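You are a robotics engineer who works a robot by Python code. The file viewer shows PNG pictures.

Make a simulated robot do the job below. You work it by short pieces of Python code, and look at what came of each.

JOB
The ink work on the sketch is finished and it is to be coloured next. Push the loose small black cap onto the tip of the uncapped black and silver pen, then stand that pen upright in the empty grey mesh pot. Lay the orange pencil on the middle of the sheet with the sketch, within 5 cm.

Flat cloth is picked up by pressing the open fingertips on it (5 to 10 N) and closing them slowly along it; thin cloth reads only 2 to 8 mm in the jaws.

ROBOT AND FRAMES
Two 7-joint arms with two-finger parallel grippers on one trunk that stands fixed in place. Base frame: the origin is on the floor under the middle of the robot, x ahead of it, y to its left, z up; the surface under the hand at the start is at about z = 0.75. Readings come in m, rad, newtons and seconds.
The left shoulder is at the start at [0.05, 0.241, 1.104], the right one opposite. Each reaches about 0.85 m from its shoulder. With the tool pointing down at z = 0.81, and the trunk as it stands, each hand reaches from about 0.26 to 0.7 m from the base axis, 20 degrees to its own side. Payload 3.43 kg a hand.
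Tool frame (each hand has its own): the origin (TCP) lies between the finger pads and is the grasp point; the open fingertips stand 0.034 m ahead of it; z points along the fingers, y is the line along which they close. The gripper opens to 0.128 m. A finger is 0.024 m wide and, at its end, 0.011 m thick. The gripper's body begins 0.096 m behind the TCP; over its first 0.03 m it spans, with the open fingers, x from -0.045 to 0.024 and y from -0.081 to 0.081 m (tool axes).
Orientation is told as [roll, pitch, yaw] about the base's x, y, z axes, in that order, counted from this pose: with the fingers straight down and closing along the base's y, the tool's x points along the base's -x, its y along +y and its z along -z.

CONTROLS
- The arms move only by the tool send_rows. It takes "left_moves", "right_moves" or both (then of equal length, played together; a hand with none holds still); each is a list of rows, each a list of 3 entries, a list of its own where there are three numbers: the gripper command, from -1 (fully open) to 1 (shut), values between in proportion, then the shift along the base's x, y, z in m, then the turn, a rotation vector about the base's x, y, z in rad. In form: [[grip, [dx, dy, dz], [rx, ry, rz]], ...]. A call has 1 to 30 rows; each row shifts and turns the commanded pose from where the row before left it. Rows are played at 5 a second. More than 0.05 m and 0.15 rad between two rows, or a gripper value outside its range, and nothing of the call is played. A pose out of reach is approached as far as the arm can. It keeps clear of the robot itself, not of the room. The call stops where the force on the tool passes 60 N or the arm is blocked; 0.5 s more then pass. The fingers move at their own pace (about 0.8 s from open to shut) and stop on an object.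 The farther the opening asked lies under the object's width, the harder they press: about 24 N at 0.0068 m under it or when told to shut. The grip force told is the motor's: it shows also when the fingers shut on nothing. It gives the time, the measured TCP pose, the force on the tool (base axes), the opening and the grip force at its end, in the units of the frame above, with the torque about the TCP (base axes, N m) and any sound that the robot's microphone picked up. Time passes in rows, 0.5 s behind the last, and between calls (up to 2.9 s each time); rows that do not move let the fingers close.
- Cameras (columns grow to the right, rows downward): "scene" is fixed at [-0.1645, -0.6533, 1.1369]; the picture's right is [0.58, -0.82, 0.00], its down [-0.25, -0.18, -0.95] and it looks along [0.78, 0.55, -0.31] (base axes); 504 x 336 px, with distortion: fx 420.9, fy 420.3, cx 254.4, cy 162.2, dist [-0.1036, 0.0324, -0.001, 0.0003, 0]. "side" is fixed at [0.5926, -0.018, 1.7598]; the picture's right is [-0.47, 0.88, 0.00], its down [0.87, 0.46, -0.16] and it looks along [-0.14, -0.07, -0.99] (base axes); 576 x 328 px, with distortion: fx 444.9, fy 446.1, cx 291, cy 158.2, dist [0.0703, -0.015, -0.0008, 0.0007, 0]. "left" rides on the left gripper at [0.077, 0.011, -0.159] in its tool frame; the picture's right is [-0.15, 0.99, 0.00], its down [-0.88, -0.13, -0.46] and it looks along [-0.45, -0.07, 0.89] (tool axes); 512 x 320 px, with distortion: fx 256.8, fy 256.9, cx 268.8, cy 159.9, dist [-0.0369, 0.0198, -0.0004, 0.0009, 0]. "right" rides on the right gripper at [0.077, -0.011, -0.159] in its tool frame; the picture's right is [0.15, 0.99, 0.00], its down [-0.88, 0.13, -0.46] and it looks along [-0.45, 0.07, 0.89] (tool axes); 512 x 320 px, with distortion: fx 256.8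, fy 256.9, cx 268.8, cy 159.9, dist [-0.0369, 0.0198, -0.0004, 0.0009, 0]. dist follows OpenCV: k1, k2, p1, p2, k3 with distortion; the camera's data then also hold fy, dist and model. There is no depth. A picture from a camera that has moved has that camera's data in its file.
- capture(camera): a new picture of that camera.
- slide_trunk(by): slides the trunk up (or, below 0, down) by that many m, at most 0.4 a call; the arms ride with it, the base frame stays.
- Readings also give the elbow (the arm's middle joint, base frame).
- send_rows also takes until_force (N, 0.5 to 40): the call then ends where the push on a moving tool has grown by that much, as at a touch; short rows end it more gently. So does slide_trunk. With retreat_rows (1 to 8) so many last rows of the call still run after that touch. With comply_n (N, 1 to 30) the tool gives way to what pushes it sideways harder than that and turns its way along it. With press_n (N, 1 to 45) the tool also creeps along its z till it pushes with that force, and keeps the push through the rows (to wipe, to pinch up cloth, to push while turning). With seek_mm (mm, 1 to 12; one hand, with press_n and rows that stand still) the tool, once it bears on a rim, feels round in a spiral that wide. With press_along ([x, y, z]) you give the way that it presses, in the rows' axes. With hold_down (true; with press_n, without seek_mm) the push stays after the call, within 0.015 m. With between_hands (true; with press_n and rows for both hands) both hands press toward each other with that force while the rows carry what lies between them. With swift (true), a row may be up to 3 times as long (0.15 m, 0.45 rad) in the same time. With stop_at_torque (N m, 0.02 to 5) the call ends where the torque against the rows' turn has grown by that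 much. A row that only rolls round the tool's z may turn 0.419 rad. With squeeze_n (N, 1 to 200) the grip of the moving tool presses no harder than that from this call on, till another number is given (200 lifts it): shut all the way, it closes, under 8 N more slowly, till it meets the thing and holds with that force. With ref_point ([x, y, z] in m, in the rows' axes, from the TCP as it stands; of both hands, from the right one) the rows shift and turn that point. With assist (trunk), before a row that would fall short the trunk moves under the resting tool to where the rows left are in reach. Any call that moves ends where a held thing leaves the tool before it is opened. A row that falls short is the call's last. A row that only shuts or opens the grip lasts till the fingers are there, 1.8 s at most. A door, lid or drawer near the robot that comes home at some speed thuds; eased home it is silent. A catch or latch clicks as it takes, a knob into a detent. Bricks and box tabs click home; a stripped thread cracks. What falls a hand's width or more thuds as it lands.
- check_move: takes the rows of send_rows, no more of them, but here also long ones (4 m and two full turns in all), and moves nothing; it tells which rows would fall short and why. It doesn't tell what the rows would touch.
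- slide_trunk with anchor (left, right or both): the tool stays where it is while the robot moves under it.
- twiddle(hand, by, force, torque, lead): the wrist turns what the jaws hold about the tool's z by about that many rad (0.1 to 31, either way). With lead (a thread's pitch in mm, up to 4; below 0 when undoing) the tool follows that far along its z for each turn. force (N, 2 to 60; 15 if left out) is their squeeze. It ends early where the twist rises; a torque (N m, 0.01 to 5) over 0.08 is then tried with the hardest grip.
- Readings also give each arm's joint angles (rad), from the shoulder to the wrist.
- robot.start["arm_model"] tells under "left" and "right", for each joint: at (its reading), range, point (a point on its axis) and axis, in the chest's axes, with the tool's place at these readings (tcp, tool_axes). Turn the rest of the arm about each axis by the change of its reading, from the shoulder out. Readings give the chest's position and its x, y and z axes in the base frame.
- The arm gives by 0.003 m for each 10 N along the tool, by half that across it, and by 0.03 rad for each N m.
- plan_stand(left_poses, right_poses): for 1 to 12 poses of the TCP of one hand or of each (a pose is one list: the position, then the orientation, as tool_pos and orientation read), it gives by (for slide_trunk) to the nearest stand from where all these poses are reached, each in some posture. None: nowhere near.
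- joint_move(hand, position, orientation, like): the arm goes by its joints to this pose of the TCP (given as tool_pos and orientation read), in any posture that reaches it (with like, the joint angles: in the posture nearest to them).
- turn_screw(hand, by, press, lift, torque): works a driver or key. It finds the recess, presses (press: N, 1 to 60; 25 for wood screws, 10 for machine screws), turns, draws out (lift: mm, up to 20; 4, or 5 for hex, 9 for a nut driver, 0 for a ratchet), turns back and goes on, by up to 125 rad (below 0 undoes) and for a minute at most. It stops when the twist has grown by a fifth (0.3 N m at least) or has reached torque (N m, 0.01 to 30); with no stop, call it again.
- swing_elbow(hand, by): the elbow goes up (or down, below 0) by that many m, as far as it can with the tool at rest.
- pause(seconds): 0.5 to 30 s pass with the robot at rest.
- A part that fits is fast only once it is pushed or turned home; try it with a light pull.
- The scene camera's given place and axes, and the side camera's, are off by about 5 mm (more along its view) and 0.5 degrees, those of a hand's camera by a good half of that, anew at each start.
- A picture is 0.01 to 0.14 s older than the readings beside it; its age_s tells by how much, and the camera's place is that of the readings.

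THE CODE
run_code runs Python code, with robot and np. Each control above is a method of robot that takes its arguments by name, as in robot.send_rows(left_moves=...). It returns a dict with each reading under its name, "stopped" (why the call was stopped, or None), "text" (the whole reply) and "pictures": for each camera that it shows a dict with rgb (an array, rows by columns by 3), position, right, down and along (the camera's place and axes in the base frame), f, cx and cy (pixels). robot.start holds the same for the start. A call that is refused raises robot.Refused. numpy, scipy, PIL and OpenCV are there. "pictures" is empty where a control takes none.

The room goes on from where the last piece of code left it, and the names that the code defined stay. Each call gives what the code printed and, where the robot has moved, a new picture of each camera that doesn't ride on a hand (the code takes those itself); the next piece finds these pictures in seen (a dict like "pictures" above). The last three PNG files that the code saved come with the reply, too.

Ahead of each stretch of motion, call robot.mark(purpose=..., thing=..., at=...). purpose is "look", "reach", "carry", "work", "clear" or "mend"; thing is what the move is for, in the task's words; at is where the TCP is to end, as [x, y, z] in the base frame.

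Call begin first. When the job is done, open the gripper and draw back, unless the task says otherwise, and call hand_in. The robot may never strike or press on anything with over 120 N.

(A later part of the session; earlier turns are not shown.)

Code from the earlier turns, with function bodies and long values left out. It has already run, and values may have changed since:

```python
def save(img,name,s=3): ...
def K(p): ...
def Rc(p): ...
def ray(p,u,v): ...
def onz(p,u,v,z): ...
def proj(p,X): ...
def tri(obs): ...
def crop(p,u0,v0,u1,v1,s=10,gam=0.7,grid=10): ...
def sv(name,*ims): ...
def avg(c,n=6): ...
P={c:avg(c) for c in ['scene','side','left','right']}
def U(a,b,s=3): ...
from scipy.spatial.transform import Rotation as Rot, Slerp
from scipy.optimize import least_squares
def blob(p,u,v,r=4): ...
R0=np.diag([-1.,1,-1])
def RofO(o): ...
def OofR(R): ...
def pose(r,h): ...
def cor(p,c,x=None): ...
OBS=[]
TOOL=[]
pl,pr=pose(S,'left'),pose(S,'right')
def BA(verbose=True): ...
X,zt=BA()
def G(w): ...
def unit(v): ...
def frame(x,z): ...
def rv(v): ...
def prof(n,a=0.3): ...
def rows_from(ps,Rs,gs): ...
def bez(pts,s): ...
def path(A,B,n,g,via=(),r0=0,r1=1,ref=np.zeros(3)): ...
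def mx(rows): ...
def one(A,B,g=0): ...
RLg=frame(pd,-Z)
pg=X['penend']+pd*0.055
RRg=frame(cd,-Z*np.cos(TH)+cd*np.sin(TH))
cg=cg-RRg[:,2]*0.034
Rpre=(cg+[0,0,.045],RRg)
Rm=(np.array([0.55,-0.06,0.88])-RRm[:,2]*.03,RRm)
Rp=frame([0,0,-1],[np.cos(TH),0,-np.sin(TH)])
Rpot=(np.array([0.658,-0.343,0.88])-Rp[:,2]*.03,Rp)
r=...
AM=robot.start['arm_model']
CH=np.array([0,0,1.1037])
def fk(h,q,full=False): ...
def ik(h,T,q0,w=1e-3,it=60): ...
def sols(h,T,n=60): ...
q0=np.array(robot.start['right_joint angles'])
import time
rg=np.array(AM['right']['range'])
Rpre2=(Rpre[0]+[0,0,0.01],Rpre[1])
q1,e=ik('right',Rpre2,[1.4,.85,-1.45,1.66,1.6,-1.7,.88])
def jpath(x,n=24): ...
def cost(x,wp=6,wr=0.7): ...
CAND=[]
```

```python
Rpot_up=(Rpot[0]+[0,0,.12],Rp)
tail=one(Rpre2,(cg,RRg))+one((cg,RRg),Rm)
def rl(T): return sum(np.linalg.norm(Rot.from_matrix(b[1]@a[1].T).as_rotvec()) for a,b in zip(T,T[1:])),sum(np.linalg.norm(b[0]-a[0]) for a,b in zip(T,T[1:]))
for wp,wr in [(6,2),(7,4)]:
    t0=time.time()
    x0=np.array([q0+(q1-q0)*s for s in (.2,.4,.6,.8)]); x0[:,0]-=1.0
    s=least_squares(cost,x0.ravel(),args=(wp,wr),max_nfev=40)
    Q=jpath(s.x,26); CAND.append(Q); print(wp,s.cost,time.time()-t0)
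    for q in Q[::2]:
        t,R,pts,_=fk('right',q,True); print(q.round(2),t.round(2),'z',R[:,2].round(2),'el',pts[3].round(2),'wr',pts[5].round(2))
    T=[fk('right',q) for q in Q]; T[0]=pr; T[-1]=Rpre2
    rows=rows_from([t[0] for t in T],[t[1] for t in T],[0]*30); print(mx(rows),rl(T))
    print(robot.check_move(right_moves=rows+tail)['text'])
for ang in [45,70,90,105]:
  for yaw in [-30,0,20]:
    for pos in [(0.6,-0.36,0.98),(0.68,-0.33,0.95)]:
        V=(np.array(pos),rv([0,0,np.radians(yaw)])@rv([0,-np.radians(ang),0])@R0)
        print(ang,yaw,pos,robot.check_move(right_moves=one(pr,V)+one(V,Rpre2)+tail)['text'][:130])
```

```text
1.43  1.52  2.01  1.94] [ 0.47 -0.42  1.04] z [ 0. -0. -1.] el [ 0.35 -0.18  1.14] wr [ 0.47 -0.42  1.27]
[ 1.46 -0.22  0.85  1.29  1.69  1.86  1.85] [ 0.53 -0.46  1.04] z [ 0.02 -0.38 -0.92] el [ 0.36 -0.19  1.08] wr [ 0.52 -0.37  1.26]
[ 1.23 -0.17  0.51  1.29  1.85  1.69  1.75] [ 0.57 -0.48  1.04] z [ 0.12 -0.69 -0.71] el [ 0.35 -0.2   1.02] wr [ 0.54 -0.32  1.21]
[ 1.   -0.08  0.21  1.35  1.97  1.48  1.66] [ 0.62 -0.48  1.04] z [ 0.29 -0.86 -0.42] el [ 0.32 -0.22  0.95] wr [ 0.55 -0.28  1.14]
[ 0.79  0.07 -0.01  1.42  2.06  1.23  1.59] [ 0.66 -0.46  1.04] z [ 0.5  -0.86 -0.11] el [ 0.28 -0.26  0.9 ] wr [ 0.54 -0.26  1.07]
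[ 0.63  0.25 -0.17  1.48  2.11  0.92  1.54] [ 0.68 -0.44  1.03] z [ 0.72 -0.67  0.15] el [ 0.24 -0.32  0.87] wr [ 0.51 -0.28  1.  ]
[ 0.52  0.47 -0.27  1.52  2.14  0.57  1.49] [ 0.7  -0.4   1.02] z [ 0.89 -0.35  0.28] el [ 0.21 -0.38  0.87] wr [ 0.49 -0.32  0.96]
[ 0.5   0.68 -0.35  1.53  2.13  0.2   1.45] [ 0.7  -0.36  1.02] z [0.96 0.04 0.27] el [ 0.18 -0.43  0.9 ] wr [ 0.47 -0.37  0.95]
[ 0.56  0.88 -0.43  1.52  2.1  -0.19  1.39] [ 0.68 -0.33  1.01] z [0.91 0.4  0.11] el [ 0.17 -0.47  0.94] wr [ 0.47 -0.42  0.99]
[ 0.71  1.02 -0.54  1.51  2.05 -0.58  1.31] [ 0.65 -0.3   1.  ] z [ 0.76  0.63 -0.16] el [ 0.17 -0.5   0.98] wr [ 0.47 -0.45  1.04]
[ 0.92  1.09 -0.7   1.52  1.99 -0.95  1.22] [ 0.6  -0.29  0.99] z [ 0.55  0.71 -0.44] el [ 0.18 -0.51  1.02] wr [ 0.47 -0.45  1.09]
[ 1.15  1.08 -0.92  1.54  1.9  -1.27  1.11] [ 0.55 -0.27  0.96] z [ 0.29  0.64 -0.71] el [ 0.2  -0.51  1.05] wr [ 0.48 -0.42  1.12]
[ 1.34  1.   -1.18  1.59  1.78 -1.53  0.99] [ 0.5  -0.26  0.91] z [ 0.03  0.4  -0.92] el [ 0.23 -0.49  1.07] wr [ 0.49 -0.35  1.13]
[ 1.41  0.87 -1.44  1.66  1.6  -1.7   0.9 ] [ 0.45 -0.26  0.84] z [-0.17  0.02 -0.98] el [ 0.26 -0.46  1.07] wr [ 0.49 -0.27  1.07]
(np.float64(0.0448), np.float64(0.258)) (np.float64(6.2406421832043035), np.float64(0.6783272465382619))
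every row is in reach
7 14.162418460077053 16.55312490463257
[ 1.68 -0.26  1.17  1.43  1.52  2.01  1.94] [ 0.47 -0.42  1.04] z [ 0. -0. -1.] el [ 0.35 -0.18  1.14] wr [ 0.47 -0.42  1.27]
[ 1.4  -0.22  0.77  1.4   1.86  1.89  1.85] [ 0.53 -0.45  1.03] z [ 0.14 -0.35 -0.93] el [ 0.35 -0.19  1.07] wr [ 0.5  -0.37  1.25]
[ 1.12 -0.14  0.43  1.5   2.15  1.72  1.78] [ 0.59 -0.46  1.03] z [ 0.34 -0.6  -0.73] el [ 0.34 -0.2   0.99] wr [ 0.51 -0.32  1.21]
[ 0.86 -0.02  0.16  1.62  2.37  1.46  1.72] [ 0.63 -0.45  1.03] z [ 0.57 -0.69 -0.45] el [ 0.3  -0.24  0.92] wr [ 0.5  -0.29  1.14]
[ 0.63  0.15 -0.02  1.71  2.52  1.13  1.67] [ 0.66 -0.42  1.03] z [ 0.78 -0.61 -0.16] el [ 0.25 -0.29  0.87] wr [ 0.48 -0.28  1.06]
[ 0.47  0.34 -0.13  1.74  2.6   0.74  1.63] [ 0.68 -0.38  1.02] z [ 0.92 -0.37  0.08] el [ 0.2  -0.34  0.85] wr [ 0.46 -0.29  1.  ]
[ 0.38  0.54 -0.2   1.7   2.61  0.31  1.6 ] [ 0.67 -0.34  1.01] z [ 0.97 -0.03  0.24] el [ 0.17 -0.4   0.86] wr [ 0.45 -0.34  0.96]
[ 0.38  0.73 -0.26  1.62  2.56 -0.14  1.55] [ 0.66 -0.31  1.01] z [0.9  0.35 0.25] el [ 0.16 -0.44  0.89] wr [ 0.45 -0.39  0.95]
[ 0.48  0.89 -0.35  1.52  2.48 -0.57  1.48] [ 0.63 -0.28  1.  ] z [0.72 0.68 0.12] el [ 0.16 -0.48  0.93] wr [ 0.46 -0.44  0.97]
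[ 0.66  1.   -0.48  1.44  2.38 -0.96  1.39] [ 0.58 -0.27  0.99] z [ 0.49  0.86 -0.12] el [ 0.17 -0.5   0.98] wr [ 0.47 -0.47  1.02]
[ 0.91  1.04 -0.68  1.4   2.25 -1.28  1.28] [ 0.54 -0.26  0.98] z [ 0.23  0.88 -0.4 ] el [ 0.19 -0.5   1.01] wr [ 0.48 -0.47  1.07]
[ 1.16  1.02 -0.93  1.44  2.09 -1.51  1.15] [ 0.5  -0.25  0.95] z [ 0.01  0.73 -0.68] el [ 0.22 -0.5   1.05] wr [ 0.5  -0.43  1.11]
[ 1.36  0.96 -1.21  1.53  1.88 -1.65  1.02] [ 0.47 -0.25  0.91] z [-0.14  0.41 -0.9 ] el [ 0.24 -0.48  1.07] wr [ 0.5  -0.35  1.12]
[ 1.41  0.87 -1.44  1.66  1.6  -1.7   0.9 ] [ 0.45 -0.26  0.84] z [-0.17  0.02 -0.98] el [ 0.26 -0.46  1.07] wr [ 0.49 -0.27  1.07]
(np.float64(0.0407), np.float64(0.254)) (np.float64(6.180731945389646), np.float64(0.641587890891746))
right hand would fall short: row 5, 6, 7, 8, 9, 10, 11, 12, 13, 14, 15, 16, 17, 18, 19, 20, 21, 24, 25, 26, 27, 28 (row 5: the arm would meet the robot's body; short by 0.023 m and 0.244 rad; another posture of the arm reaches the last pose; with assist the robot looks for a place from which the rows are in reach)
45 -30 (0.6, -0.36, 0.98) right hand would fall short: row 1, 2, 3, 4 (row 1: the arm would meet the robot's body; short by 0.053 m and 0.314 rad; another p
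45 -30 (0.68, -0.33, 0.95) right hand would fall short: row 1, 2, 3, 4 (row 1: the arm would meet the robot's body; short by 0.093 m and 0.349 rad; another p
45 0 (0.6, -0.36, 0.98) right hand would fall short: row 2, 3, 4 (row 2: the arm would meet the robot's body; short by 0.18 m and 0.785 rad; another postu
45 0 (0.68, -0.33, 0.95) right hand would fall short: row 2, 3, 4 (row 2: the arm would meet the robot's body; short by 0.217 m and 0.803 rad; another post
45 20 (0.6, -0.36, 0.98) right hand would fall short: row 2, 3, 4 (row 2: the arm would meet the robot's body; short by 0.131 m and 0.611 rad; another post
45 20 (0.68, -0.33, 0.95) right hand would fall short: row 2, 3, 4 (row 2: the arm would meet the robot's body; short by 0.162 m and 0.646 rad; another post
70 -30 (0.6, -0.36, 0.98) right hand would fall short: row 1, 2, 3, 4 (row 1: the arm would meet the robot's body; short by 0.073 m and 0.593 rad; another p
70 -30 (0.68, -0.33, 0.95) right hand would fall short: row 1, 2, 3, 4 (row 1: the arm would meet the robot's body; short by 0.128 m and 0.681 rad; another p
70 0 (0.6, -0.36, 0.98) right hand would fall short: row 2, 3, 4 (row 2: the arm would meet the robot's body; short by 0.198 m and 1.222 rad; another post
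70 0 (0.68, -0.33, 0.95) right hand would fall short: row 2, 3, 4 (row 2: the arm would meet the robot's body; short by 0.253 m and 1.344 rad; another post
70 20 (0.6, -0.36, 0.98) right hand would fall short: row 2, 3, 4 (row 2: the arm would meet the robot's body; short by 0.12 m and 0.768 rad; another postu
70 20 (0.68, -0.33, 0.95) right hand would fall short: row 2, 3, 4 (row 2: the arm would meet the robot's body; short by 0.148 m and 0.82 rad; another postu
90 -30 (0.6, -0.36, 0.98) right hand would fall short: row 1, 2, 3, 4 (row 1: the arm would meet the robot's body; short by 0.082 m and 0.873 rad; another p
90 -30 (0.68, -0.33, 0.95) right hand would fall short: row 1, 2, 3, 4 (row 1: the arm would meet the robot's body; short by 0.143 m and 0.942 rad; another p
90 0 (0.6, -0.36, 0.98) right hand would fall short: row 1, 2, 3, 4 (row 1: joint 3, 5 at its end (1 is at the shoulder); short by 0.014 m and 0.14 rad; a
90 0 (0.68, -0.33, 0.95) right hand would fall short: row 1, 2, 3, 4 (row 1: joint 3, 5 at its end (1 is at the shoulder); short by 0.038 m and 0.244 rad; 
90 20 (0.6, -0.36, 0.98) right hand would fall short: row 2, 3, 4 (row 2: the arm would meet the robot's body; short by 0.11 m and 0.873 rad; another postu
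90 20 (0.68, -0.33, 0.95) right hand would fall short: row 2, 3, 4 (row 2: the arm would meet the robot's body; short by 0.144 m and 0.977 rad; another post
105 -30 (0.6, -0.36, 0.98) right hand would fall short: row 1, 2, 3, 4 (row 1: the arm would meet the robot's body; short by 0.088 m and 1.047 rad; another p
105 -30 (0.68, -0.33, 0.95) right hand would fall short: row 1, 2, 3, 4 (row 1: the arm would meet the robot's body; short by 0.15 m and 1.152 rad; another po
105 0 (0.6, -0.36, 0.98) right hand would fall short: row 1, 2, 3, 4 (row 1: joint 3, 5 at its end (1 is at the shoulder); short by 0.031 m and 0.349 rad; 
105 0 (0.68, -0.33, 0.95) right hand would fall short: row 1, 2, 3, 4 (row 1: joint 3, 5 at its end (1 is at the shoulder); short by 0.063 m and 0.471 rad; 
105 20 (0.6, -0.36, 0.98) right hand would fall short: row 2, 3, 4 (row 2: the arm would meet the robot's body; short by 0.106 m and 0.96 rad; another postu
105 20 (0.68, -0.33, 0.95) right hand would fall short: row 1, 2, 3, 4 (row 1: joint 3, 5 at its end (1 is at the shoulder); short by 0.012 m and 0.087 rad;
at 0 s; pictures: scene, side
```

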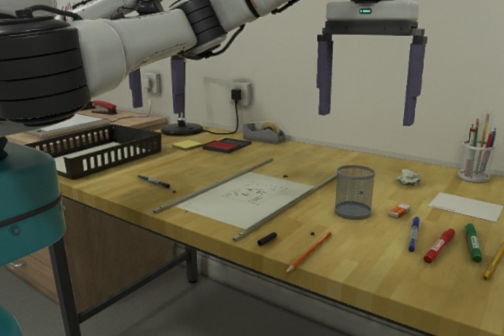

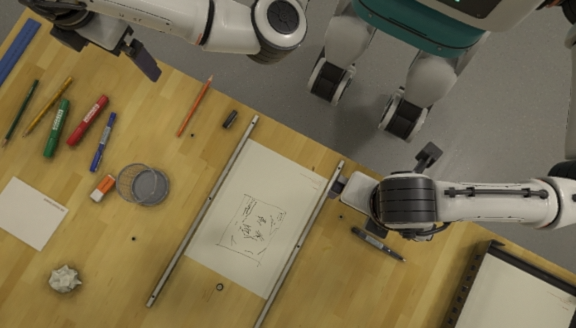

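```python
def timed(Q,n=30,a=0.15,pert=None):
    from scipy.interpolate import CubicSpline
    cs=CubicSpline(np.linspace(0,1,len(Q)),Q); ss=np.linspace(0,1,300); T=[fk('right',cs(s)) for s in ss]
    d=np.r_[0,np.cumsum([np.hypot(np.linalg.norm(Rot.from_matrix(b[1]@a_[1].T).as_rotvec())/.25,np.linalg.norm(b[0]-a_[0])/.04) for a_,b in zip(T,T[1:])])]
    s=np.interp(prof(n,a)*d[-1],d,ss); T=[fk('right',cs(k)) for k in s]
    if pert is not None: T=[(t+pert[:3]*np.sin(np.pi*k),rv(pert[3:]*np.sin(np.pi*k))@R) for (t,R),k in zip(T,s)]
    T[0]=pr; T[-1]=Rpre2; return T
rs=np.random.RandomState(1)
for ci in [0,1,2]:
    ok=[]
    for j in range(6):
        T=timed(CAND[ci],28,pert=None if j==0 else rs.randn(6)*[.012,.012,.012,.05,.05,.05])
        rows=rows_from([t[0] for t in T],[t[1] for t in T],[0]*30)
        ok.append(robot.check_move(right_moves=rows+tail)['text'][:45])
    T=timed(CAND[ci]); rows=rows_from([t[0] for t in T],[t[1] for t in T],[0]*30)
    low=min((t+R@[x,y,z])[2] for t,R in T[:-4] for x,y,z in [(.1,0,-.16),(0,.085,-.1),(0,-.085,-.1),(0,0,.034),(0,0,-.236)])
    print(ci,mx(rows),rl(T),round(low,3),ok)
```

```text
0 (np.float64(0.0398), np.float64(0.259)) (np.float64(6.298160694284779), np.float64(0.9004488696467298)) 0.866 ['every row is in reach', 'every row is in reach', 'every row is in reach', 'every row is in reach', 'every row is in reach', 'right hand would fall short: row 19, 20, 21, ']
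1 (np.float64(0.0297), np.float64(0.261)) (np.float64(6.3160153237831995), np.float64(0.6005443466245776)) 0.865 ['every row is in reach', 'right hand would fall short: row 5, 6, 7, 8, ', 'every row is in reach', 'right hand would fall short: row 5, 6, 7, 8, ', 'right hand would fall short: row 5, 6, 7, 8, ', 'every row is in reach']
2 (np.float64(0.03), np.float64(0.253)) (np.float64(6.240678061517345), np.float64(0.6784072784178627)) 0.874 ['every row is in reach', 'every row is in reach', 'every row is in reach', 'every row is in reach', 'every row is in reach', 'every row is in reach']
at 0 s; pictures: scene, side
```

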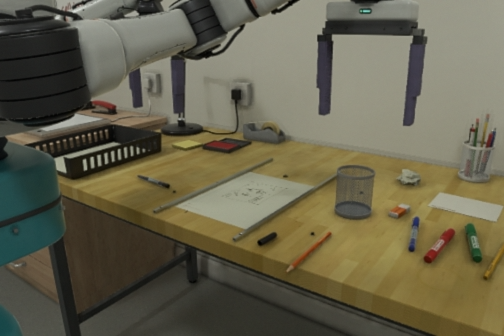

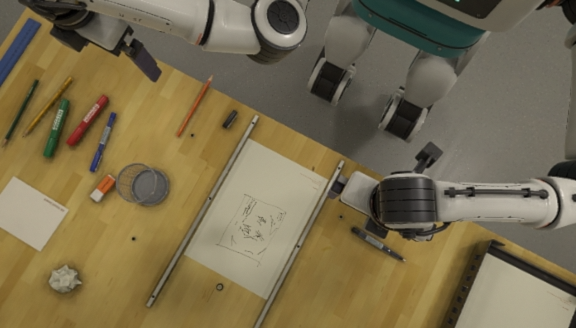

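```python
def show(r,hs=('left','right')):
    print('t',r.get('t'),'stopped',r['stopped'])
    for h in hs:
        print(h,np.array(r[h+'_tool_pos']),np.array(r[h+'_orientation']),'F',r[h+'_force'],'T',r[h+'_ft_torque'],'w',r[h+'_gripper_width'],'gf',r[h+'_grasp_force'],'q',np.round(r[h+'_joint angles'],2))
    for l in r['text'].split('\n'):
        if not l.startswith(('left_','right_','t:','chest','trunk travel')): print('  >',l)
T=timed(CAND[2],n=47,a=0.08)
gs=np.interp(np.arange(47),[0,20,44],[-1,-1,G(.036)])
rows=rows_from([t[0] for t in T],[t[1] for t in T],gs); print(mx(rows))
Lpre=(pg+[0,0,.05],RLg)
lrows=path(pl,Lpre,30,(-1,G(.036)),via=[Lpre[0]+[0,0,.09]],r1=.9)
print(robot.check_move(left_moves=lrows,right_moves=rows[:30])['text'])
assert mx(rows)[1]<.15
robot.mark(purpose='reach',thing='small black cap (right hand) and uncapped pen (left hand)',at=Rpre2[0].tolist())
r=robot.send_rows(left_moves=lrows,right_moves=rows[:30]); show(r)
cur=pose(r,'right')
if r['stopped'] is None and np.linalg.norm(cur[0]-T[30][0])<.01 and r['right_joint angles'][5]<0:
    r=robot.send_rows(right_moves=rows[30:]); show(r)
    P1={c:avg(c) for c in ['left','right']}; r1=r
    save(P1['left']['rgb'],'a.png'); save(P1['right']['rgb'],'b.png')
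```

```text
(np.float64(0.0193), np.float64(0.153))
every row is in reach
Traceback (most recent call last):
  File "code13", line 14, in <module>
    assert mx(rows)[1]<.15
           ^^^^^^^^^^^^^^^
AssertionError
at 0 s; pictures: scene, side
```

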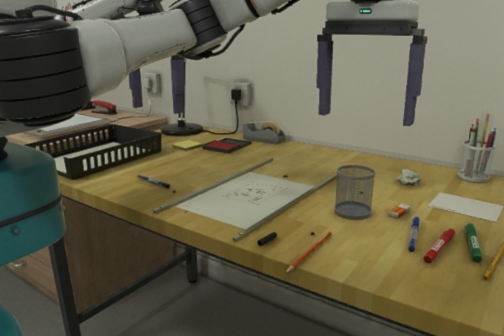

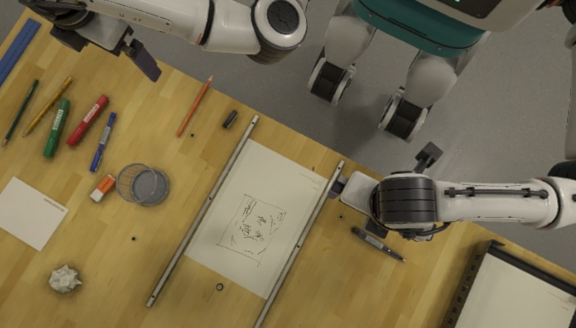

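```python
T=timed(CAND[2],n=49,a=0.08)
gs=np.interp(np.arange(49),[0,20,45],[-1,-1,G(.036)])
rows=rows_from([t[0] for t in T],[t[1] for t in T],gs); print(mx(rows))
assert mx(rows)[1]<.15
robot.mark(purpose='reach',thing='small black cap (right hand) and uncapped pen (left hand)',at=Rpre2[0].tolist())
r=robot.send_rows(left_moves=lrows,right_moves=rows[:30]); show(r)
cur=pose(r,'right')
if r['stopped'] is None and np.linalg.norm(cur[0]-T[30][0])<.01 and r['right_joint angles'][5]<0.1 and r['right_joint angles'][2]<0:
    r=robot.send_rows(right_moves=rows[30:]); show(r)
    P1={c:avg(c) for c in ['left','right']}; r1=r
    save(P1['left']['rgb'],'a.png'); save(P1['right']['rgb'],'b.png')
```

```text
(np.float64(0.0185), np.float64(0.146))
t 6.7 stopped None
left [0.5327 0.1541 0.8371] [-0.001 -0.003 -1.627] F [0.1, 0.0, -0.1] T [0.03, 0.03, -0.01] w 0.036 gf 0.0 q [ 1.44  0.51 -1.48  1.4   1.46 -1.58 -0.74]
right [ 0.6713 -0.3166  1.009 ] [ 1.587  0.805 -1.034] F [0.7, 0.2, -0.1] T [-0.02, 0.02, -0.04] w 0.095 gf 0.0 q [ 0.71  1.02 -0.65  1.52  2.38 -0.27  1.17]
  > left joints allow a turn about the tool's z of: [2.269, -3.665]
  > right joints allow a turn about the tool's z of: [2.094, -4.538]
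t 10.8 stopped None
left [0.5329 0.1542 0.8369] [-0.001 -0.003 -1.627] F [-0.3, 0.3, 0.3] T [-0.01, -0.04, 0.04] w 0.036 gf 0.0 q [ 1.44  0.51 -1.48  1.4   1.46 -1.58 -0.74]
right [ 0.4488 -0.2628  0.8436] [-0.001  0.172 -0.107] F [-0.4, -0.3, 0.9] T [-0.02, -0.01, 0.01] w 0.0357 gf 0.1 q [ 1.3   0.86 -1.28  1.66  1.53 -1.78  0.9 ]
  > right joints allow a turn about the tool's z of: [2.094, -3.84]
at 11 s; pictures: scene, side, a.png, b.png
```

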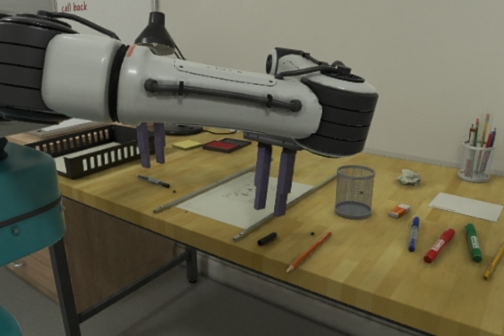

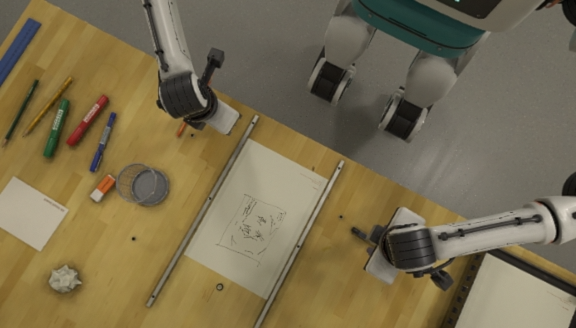

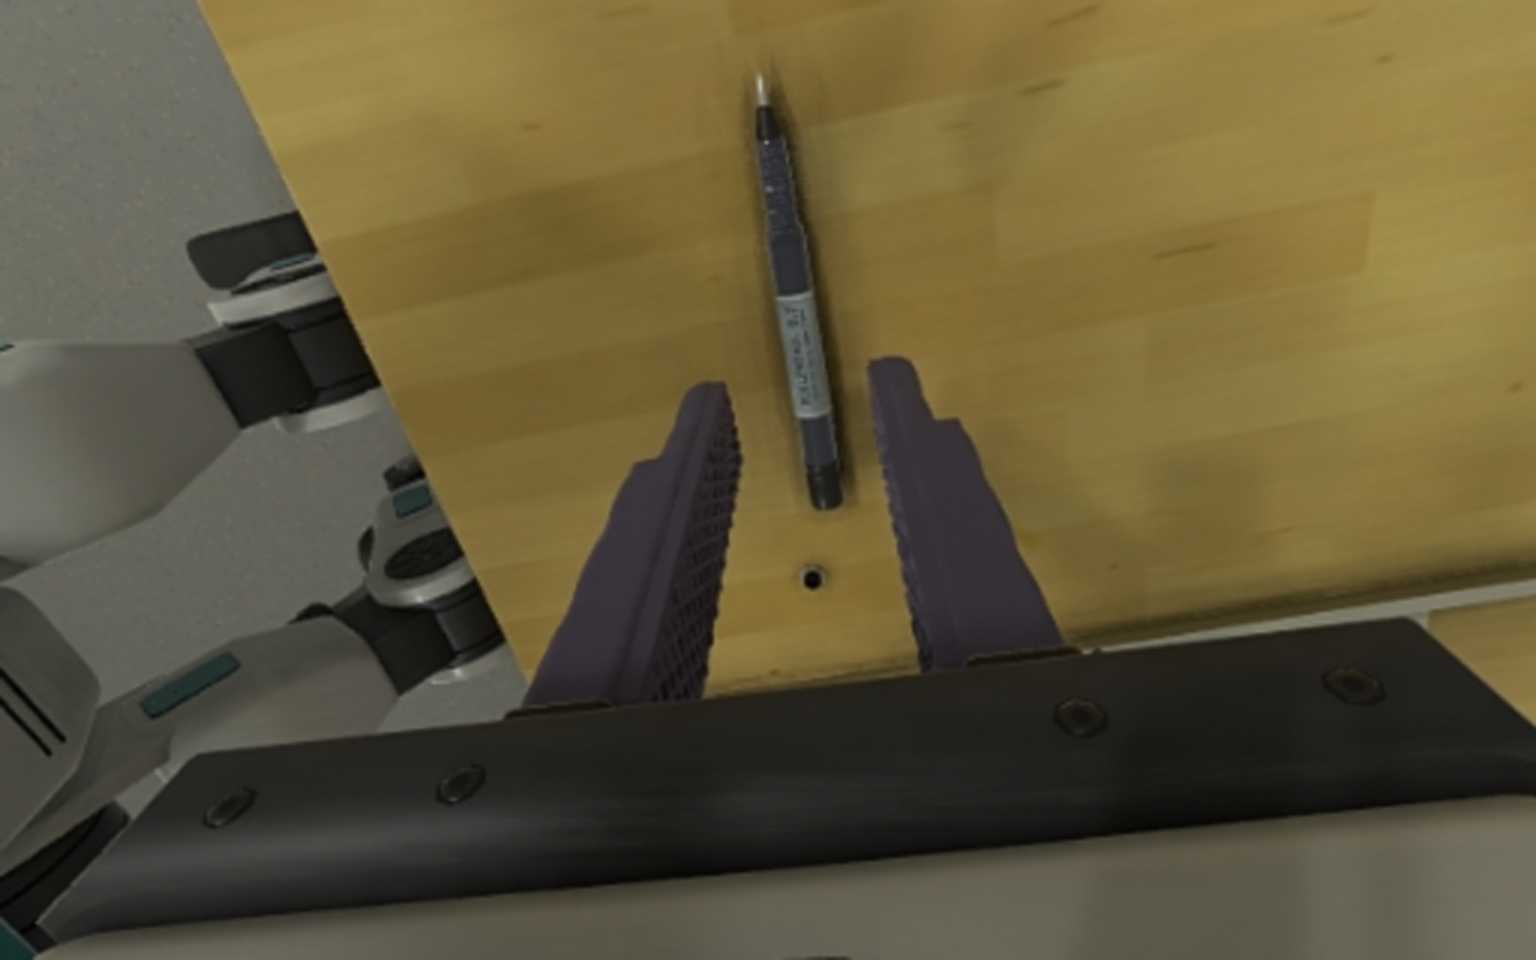

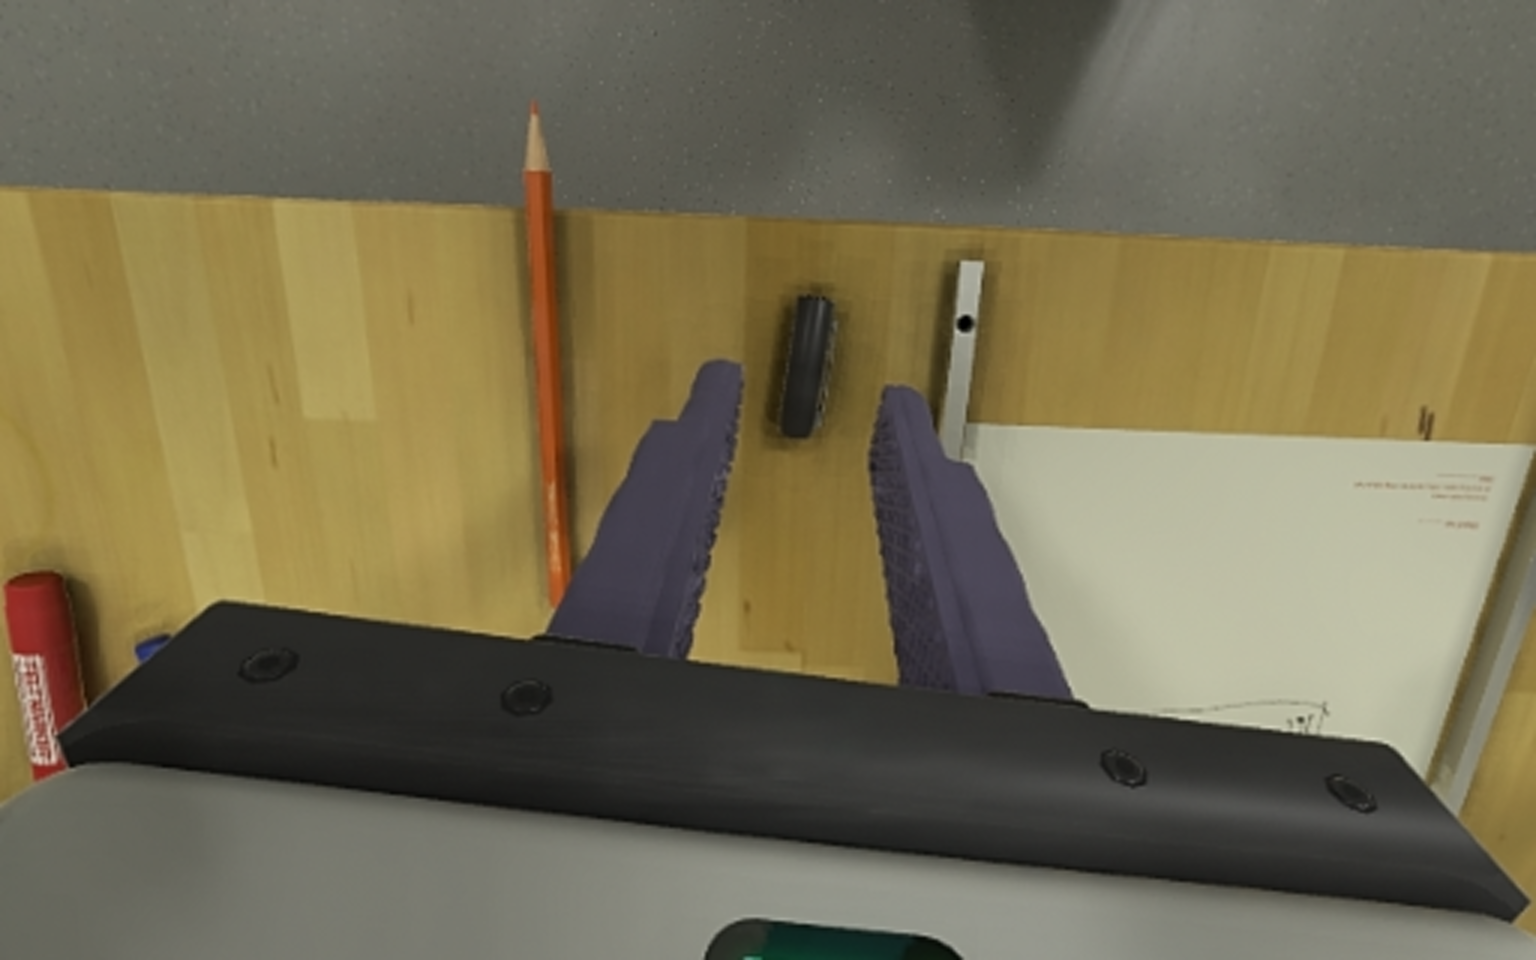

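```python
P1['scene']=avg('scene'); P1['side']=avg('side')
sv('a.png',crop(P1['left'],235,15,285,100,s=11),crop(P1['left'],245,90,295,175,s=11))
sv('b.png',crop(P1['right'],245,88,295,155,s=14,gam=.55),crop(P1['right'],160,25,200,75,s=14))
sv('c.png',crop(P1['scene'],245,190,300,255,s=12),crop(P1['scene'],130,150,180,200,s=12))
for n,c,uv in [('holeB','left',U(812,577)),('scrR','right',U(965,323))]:
    print(n,blob(P1[c],*uv,r=4),proj(cor(P1[c],c),X[n]))
for n,c in [('pentip','left'),('penend','left'),('capmouth','right'),('capend','right'),('penciltip','right')]: print(n,proj(cor(P1[c],c),X[n]))
```

```text
holeB (np.float64(270.3864671437866), np.float64(193.0039037085231)) [266.0035 192.4823]
scrR (np.float64(321.1791233848493), np.float64(107.29516088168229)) [320.7806 107.6137]
pentip [246.5461  24.1082]
penend [270.5287 166.6388]
capmouth [269.9209  99.6765]
capend [263.2276 144.6645]
penciltip [173.9212  35.6629]
at 11 s; pictures: a.png, b.png, c.png
```

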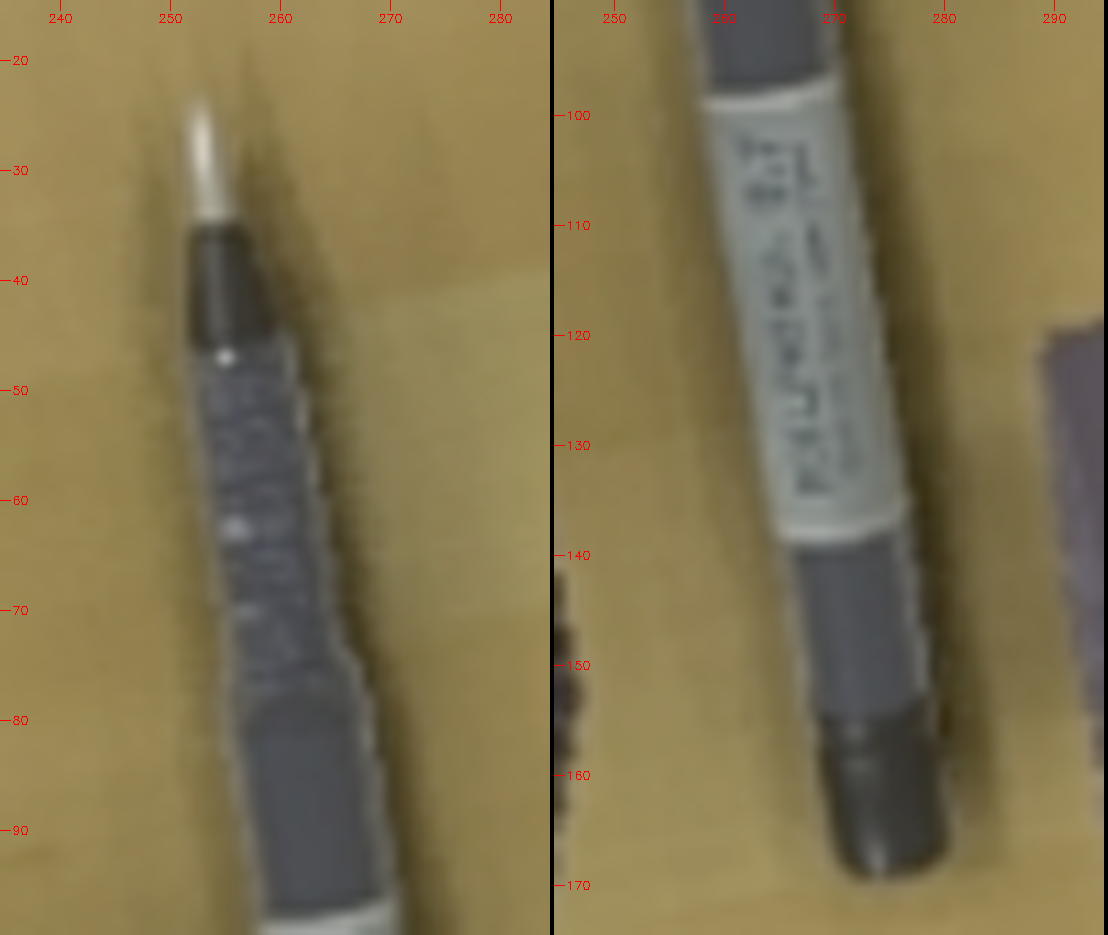

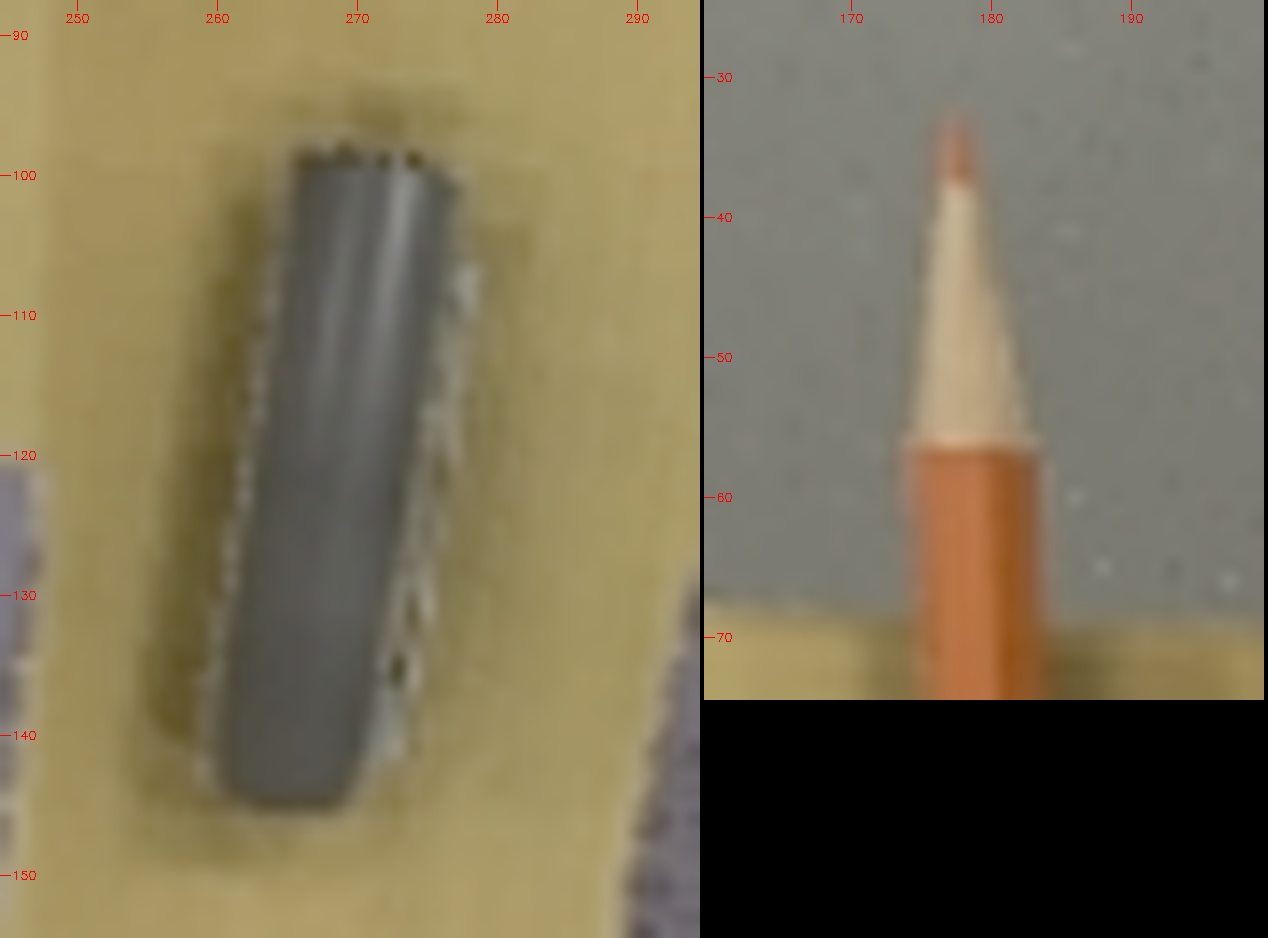

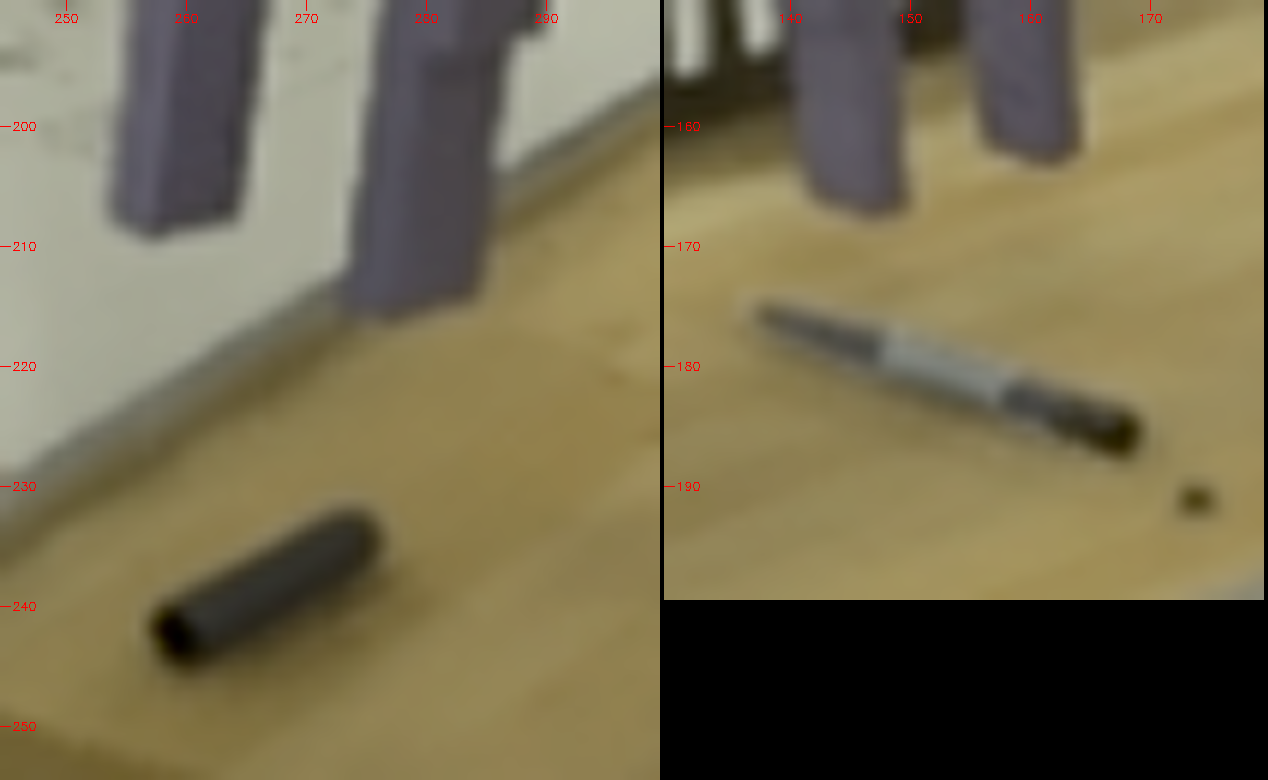

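```python
def add(n,c,p,uv,s=.6): OBS.append((n,c,p,np.array(uv,float),s))
add('holeB','left',P1['left'],(270.4,192.6),.4); add('pentip','left',P1['left'],(252.7,23.3)); add('penend','left',P1['left'],(274.9,167.3),.8)
add('scrR','right',P1['right'],(321.2,107.3),.35); add('capmouth','right',P1['right'],(271,99.2)); add('capend','right',P1['right'],(264.6,144.3)); add('penciltip','right',P1['right'],(177.4,32.5),1.2)
add('markInk','right',P1['right'],U(1427,422),.8); add('markInk','right',P['right'],U(1463,318),.8); add('markInk','left',P['left'],U(535,189),.8); add('markInk','side',P['side'],U(939,505),.8)
add('railend','right',P1['right'],U(971.5,261),.7); add('railend','right',P['right'],U(1221,185),.7); add('railend','left',P['left'],U(154,145),.7); add('railend','side',P['side'],U(770,347),.7)
pl1,pr1=pose(r1,'left'),pose(r1,'right')
TOOL.append(('left',P1['left'],pl1,1,-.018,np.array(U(724,382)))); TOOL.append(('left',P1['left'],pl1,1,.018,np.array(U(868,361))))
TOOL.append(('right',P1['right'],pr1,1,-.0179,np.array(U(742,363)))); TOOL.append(('right',P1['right'],pr1,1,.0179,np.array(U(885,385))))
X,zt=BA()
print()
for n,c,uv,z in [('pentip','left',(252.7,23.3),.756),('penend','left',(274.9,167.3),.756),('capmouth','right',(271,99.2),.756),('capend','right',(264.6,144.3),.756)]: print(n,onz(cor(P1[c],c),*uv,z))
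```

```text
cost 72.69029435477945 196 w,zt [0.0116 0.7514] [0.0002 0.0012]
scene [ 0.0002 -0.0015  0.0048 -0.0025 -0.0064 -0.0065]
side [-0.0001  0.002  -0.0005  0.0026  0.0001 -0.0093]
left [ 0.0035 -0.0033  0.0031  0.0127  0.0002 -0.0051]
right [-0.0001 -0.0004  0.0023 -0.004  -0.0014  0.0024]
capend [ 0.4607 -0.2632  0.7574] [('left', [0.4, 0.0]), ('right', [0.5, -0.3]), ('side', [-0.3, -0.1]), ('scene', [-0.7, -0.1]), ('right', [-0.4, 0.1])]
capmouth [ 0.4161 -0.2585  0.7561] [('left', [-0.2, 0.1]), ('right', [0.9, 0.2]), ('side', [0.2, -0.2]), ('scene', [-0.2, 0.8]), ('right', [-0.2, 0.2])]
holeA [ 0.512  -0.3197  0.7531] [('left', [-0.1, 0.3]), ('right', [-0.0, -0.2]), ('side', [0.1, 0.3]), ('scene', [-0.1, 0.1])]
holeB [0.5198 0.0667 0.7535] [('left', [0.0, 0.5]), ('side', [-0.2, -0.0]), ('scene', [0.1, -0.0]), ('left', [-1.5, -0.1])]
holeC [ 0.774  -0.3187  0.7536] [('side', [0.0, 0.0]), ('scene', [0.0, -0.0])]
markInk [ 0.45   -0.0377  0.7516] [('right', [0.4, 0.6]), ('right', [-0.2, -0.2]), ('left', [-0.4, -0.0]), ('side', [0.3, -0.4])]
pencilend [ 0.5295 -0.3481  0.7549] [('right', [-0.1, -0.6]), ('side', [-0.7, 0.2]), ('scene', [-0.9, -0.0]), ('left', [0.0, 0.3])]
penciltip [ 0.362  -0.3477  0.7539] [('right', [0.1, 0.1]), ('side', [0.7, -0.8]), ('scene', [-1.3, 0.2]), ('right', [-1.9, 2.2])]
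penend [0.5325 0.0994 0.7566] [('left', [-0.1, 1.1]), ('side', [-0.8, 0.1]), ('scene', [-0.5, -0.0]), ('left', [-0.6, -0.2])]
pentip [0.5417 0.2347 0.7547] [('left', [0.0, 1.2]), ('side', [-1.1, 0.9]), ('scene', [-1.3, 0.4]), ('left', [-0.3, 0.0])]
railend [ 0.4023 -0.2088  0.7561] [('right', [-0.4, 0.3]), ('right', [0.4, 0.1]), ('left', [0.0, -0.3]), ('side', [0.4, -0.0])]
scrL [0.4236 0.0142 0.7552] [('left', [0.1, -0.2]), ('side', [-0.0, 0.0]), ('scene', [0.7, -0.1])]
scrL2 [0.6207 0.0129 0.7591] [('left', [-0.1, 0.0]), ('side', [0.3, -0.0]), ('right', [-0.1, 0.1])]
scrR [ 0.4217 -0.2088  0.7568] [('left', [0.2, -0.2]), ('right', [0.1, -0.2]), ('side', [-0.3, -0.2]), ('scene', [0.5, -0.2]), ('right', [0.0, 0.1])]
scrR2 [ 0.619  -0.2118  0.7593] [('left', [0.0, 0.0]), ('side', [-0.0, -0.1])]
sh1 [ 0.4572 -0.2004  0.7517] [('left', [0.9, -0.2]), ('right', [-0.7, -0.4]), ('side', [-0.1, 0.0])]
sh2 [0.4573 0.0042 0.7516] [('left', [-0.5, -0.2]), ('right', [-0.7, 0.5]), ('side', [0.9, 0.2]), ('scene', [-1.2, -0.2])]
sh3 [0.7539 0.0015 0.7516] [('left', [-0.8, -0.1]), ('side', [0.1, 0.5]), ('scene', [-0.5, -0.2])]
sh4 [ 0.753  -0.2023  0.7516] [('side', [0.1, -0.3]), ('scene', [1.6, 0.4]), ('right', [1.1, 0.4])]
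left [ 1.6 -0.1]; left [ 2.2 -0. ]; left [ 0.8 -0.4]; left [ 0.8 -0.2]; right [ 0.7 -0.2]; right [ 0.4 -0.1]; right [ 0.5 -0.9]; right [ 0.2 -0.1]; scene [ 0.1 -0.1]; left [-4.1  0.1]; left [-6.2  0.3]; right [-0.9  0.7]; right [-2.9 -0. ]; 
pentip [0.542  0.2347 0.756 ]
penend [0.5331 0.0987 0.756 ]
capmouth [ 0.4159 -0.2583  0.756 ]
capend [ 0.4609 -0.2628  0.756 ]
at 11 s; pictures: none, as the robot has not moved
```

```python
for nm,p,(t,R) in [('L0',P['left'],pl),('L1',P1['left'],pl1),('R0',P['right'],pr),('R1',P1['right'],pr1)]:
    print(nm,R.T@(p['position']-t),(Rc(p)@R).round(4).tolist())
for i in range(3):
    p=robot.capture(camera='left')['pictures']['left']; print(p['position'],p['along'],p['right'])
for c,p,(t,R),sx,y,uv in TOOL: print(c,sx,y,proj(p,t+R@[sx*.0115,y,.034]),uv)
sv('a.png',crop(P1['left'],215,105,320,170,s=14))
sv('b.png',crop(P1['right'],215,105,320,170,s=14))
```

```text
L0 [ 0.077   0.0081 -0.1593] [[-0.1464, 0.9892, 0.0003], [-0.8807, -0.1302, -0.4555], [-0.4505, -0.0669, 0.8902]]
L1 [ 0.0769  0.0134 -0.1587] [[-0.1483, 0.9889, 0.0006], [-0.8798, -0.1316, -0.4568], [-0.4517, -0.0683, 0.8896]]
R0 [ 0.077  -0.0117 -0.1601] [[0.1452, 0.9894, 0.0011], [-0.8812, 0.1298, -0.4546], [-0.4499, 0.065, 0.8907]]
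R1 [ 0.0771 -0.0102 -0.158 ] [[0.1485, 0.9889, -0.0008], [-0.8804, 0.1319, -0.4555], [-0.4504, 0.0683, 0.8902]]
[0.5508 0.2307 0.9954] [-0.0946 -0.4498 -0.8882] [ 0.9791 -0.2036 -0.0012]
[0.5508 0.2307 0.9954] [-0.0946 -0.4498 -0.8882] [ 0.9791 -0.2036 -0.0012]
[0.5508 0.2307 0.9954] [-0.0946 -0.4498 -0.8882] [ 0.9791 -0.2036 -0.0012]
left 1 -0.064 [192.4729 133.9173] [185.2 134.8]
left -1 -0.064 [200.0257 159.0663] [192.8 160.3]
left 1 0.064 [352.8285 111.2571] [348.8 111.3]
left -1 0.064 [352.8472 138.5451] [349 139]
right 1 -0.064 [190.4468 111.9016] [188.8 112.8]
right -1 -0.064 [190.1728 139.021 ] [188.8 140.3]
right 1 0.064 [349.8976 134.2902] [350.2 136.5]
right -1 0.064 [342.1655 159.3636] [342.5 161.3]
scene 1 -0.064 [404.8594 124.2919] [402.6 125.3]
left 1 -0.018 [241.9781 126.5862] [241. 127.]
left 1 0.018 [287.1613 120.1084] [289. 120.]
right 1 -0.0179 [246.4095 120.4525] [247.     120.6667]
right 1 0.0179 [291.5549 126.8961] [294.6667 128.    ]
at 11 s; pictures: a.png, b.png
```

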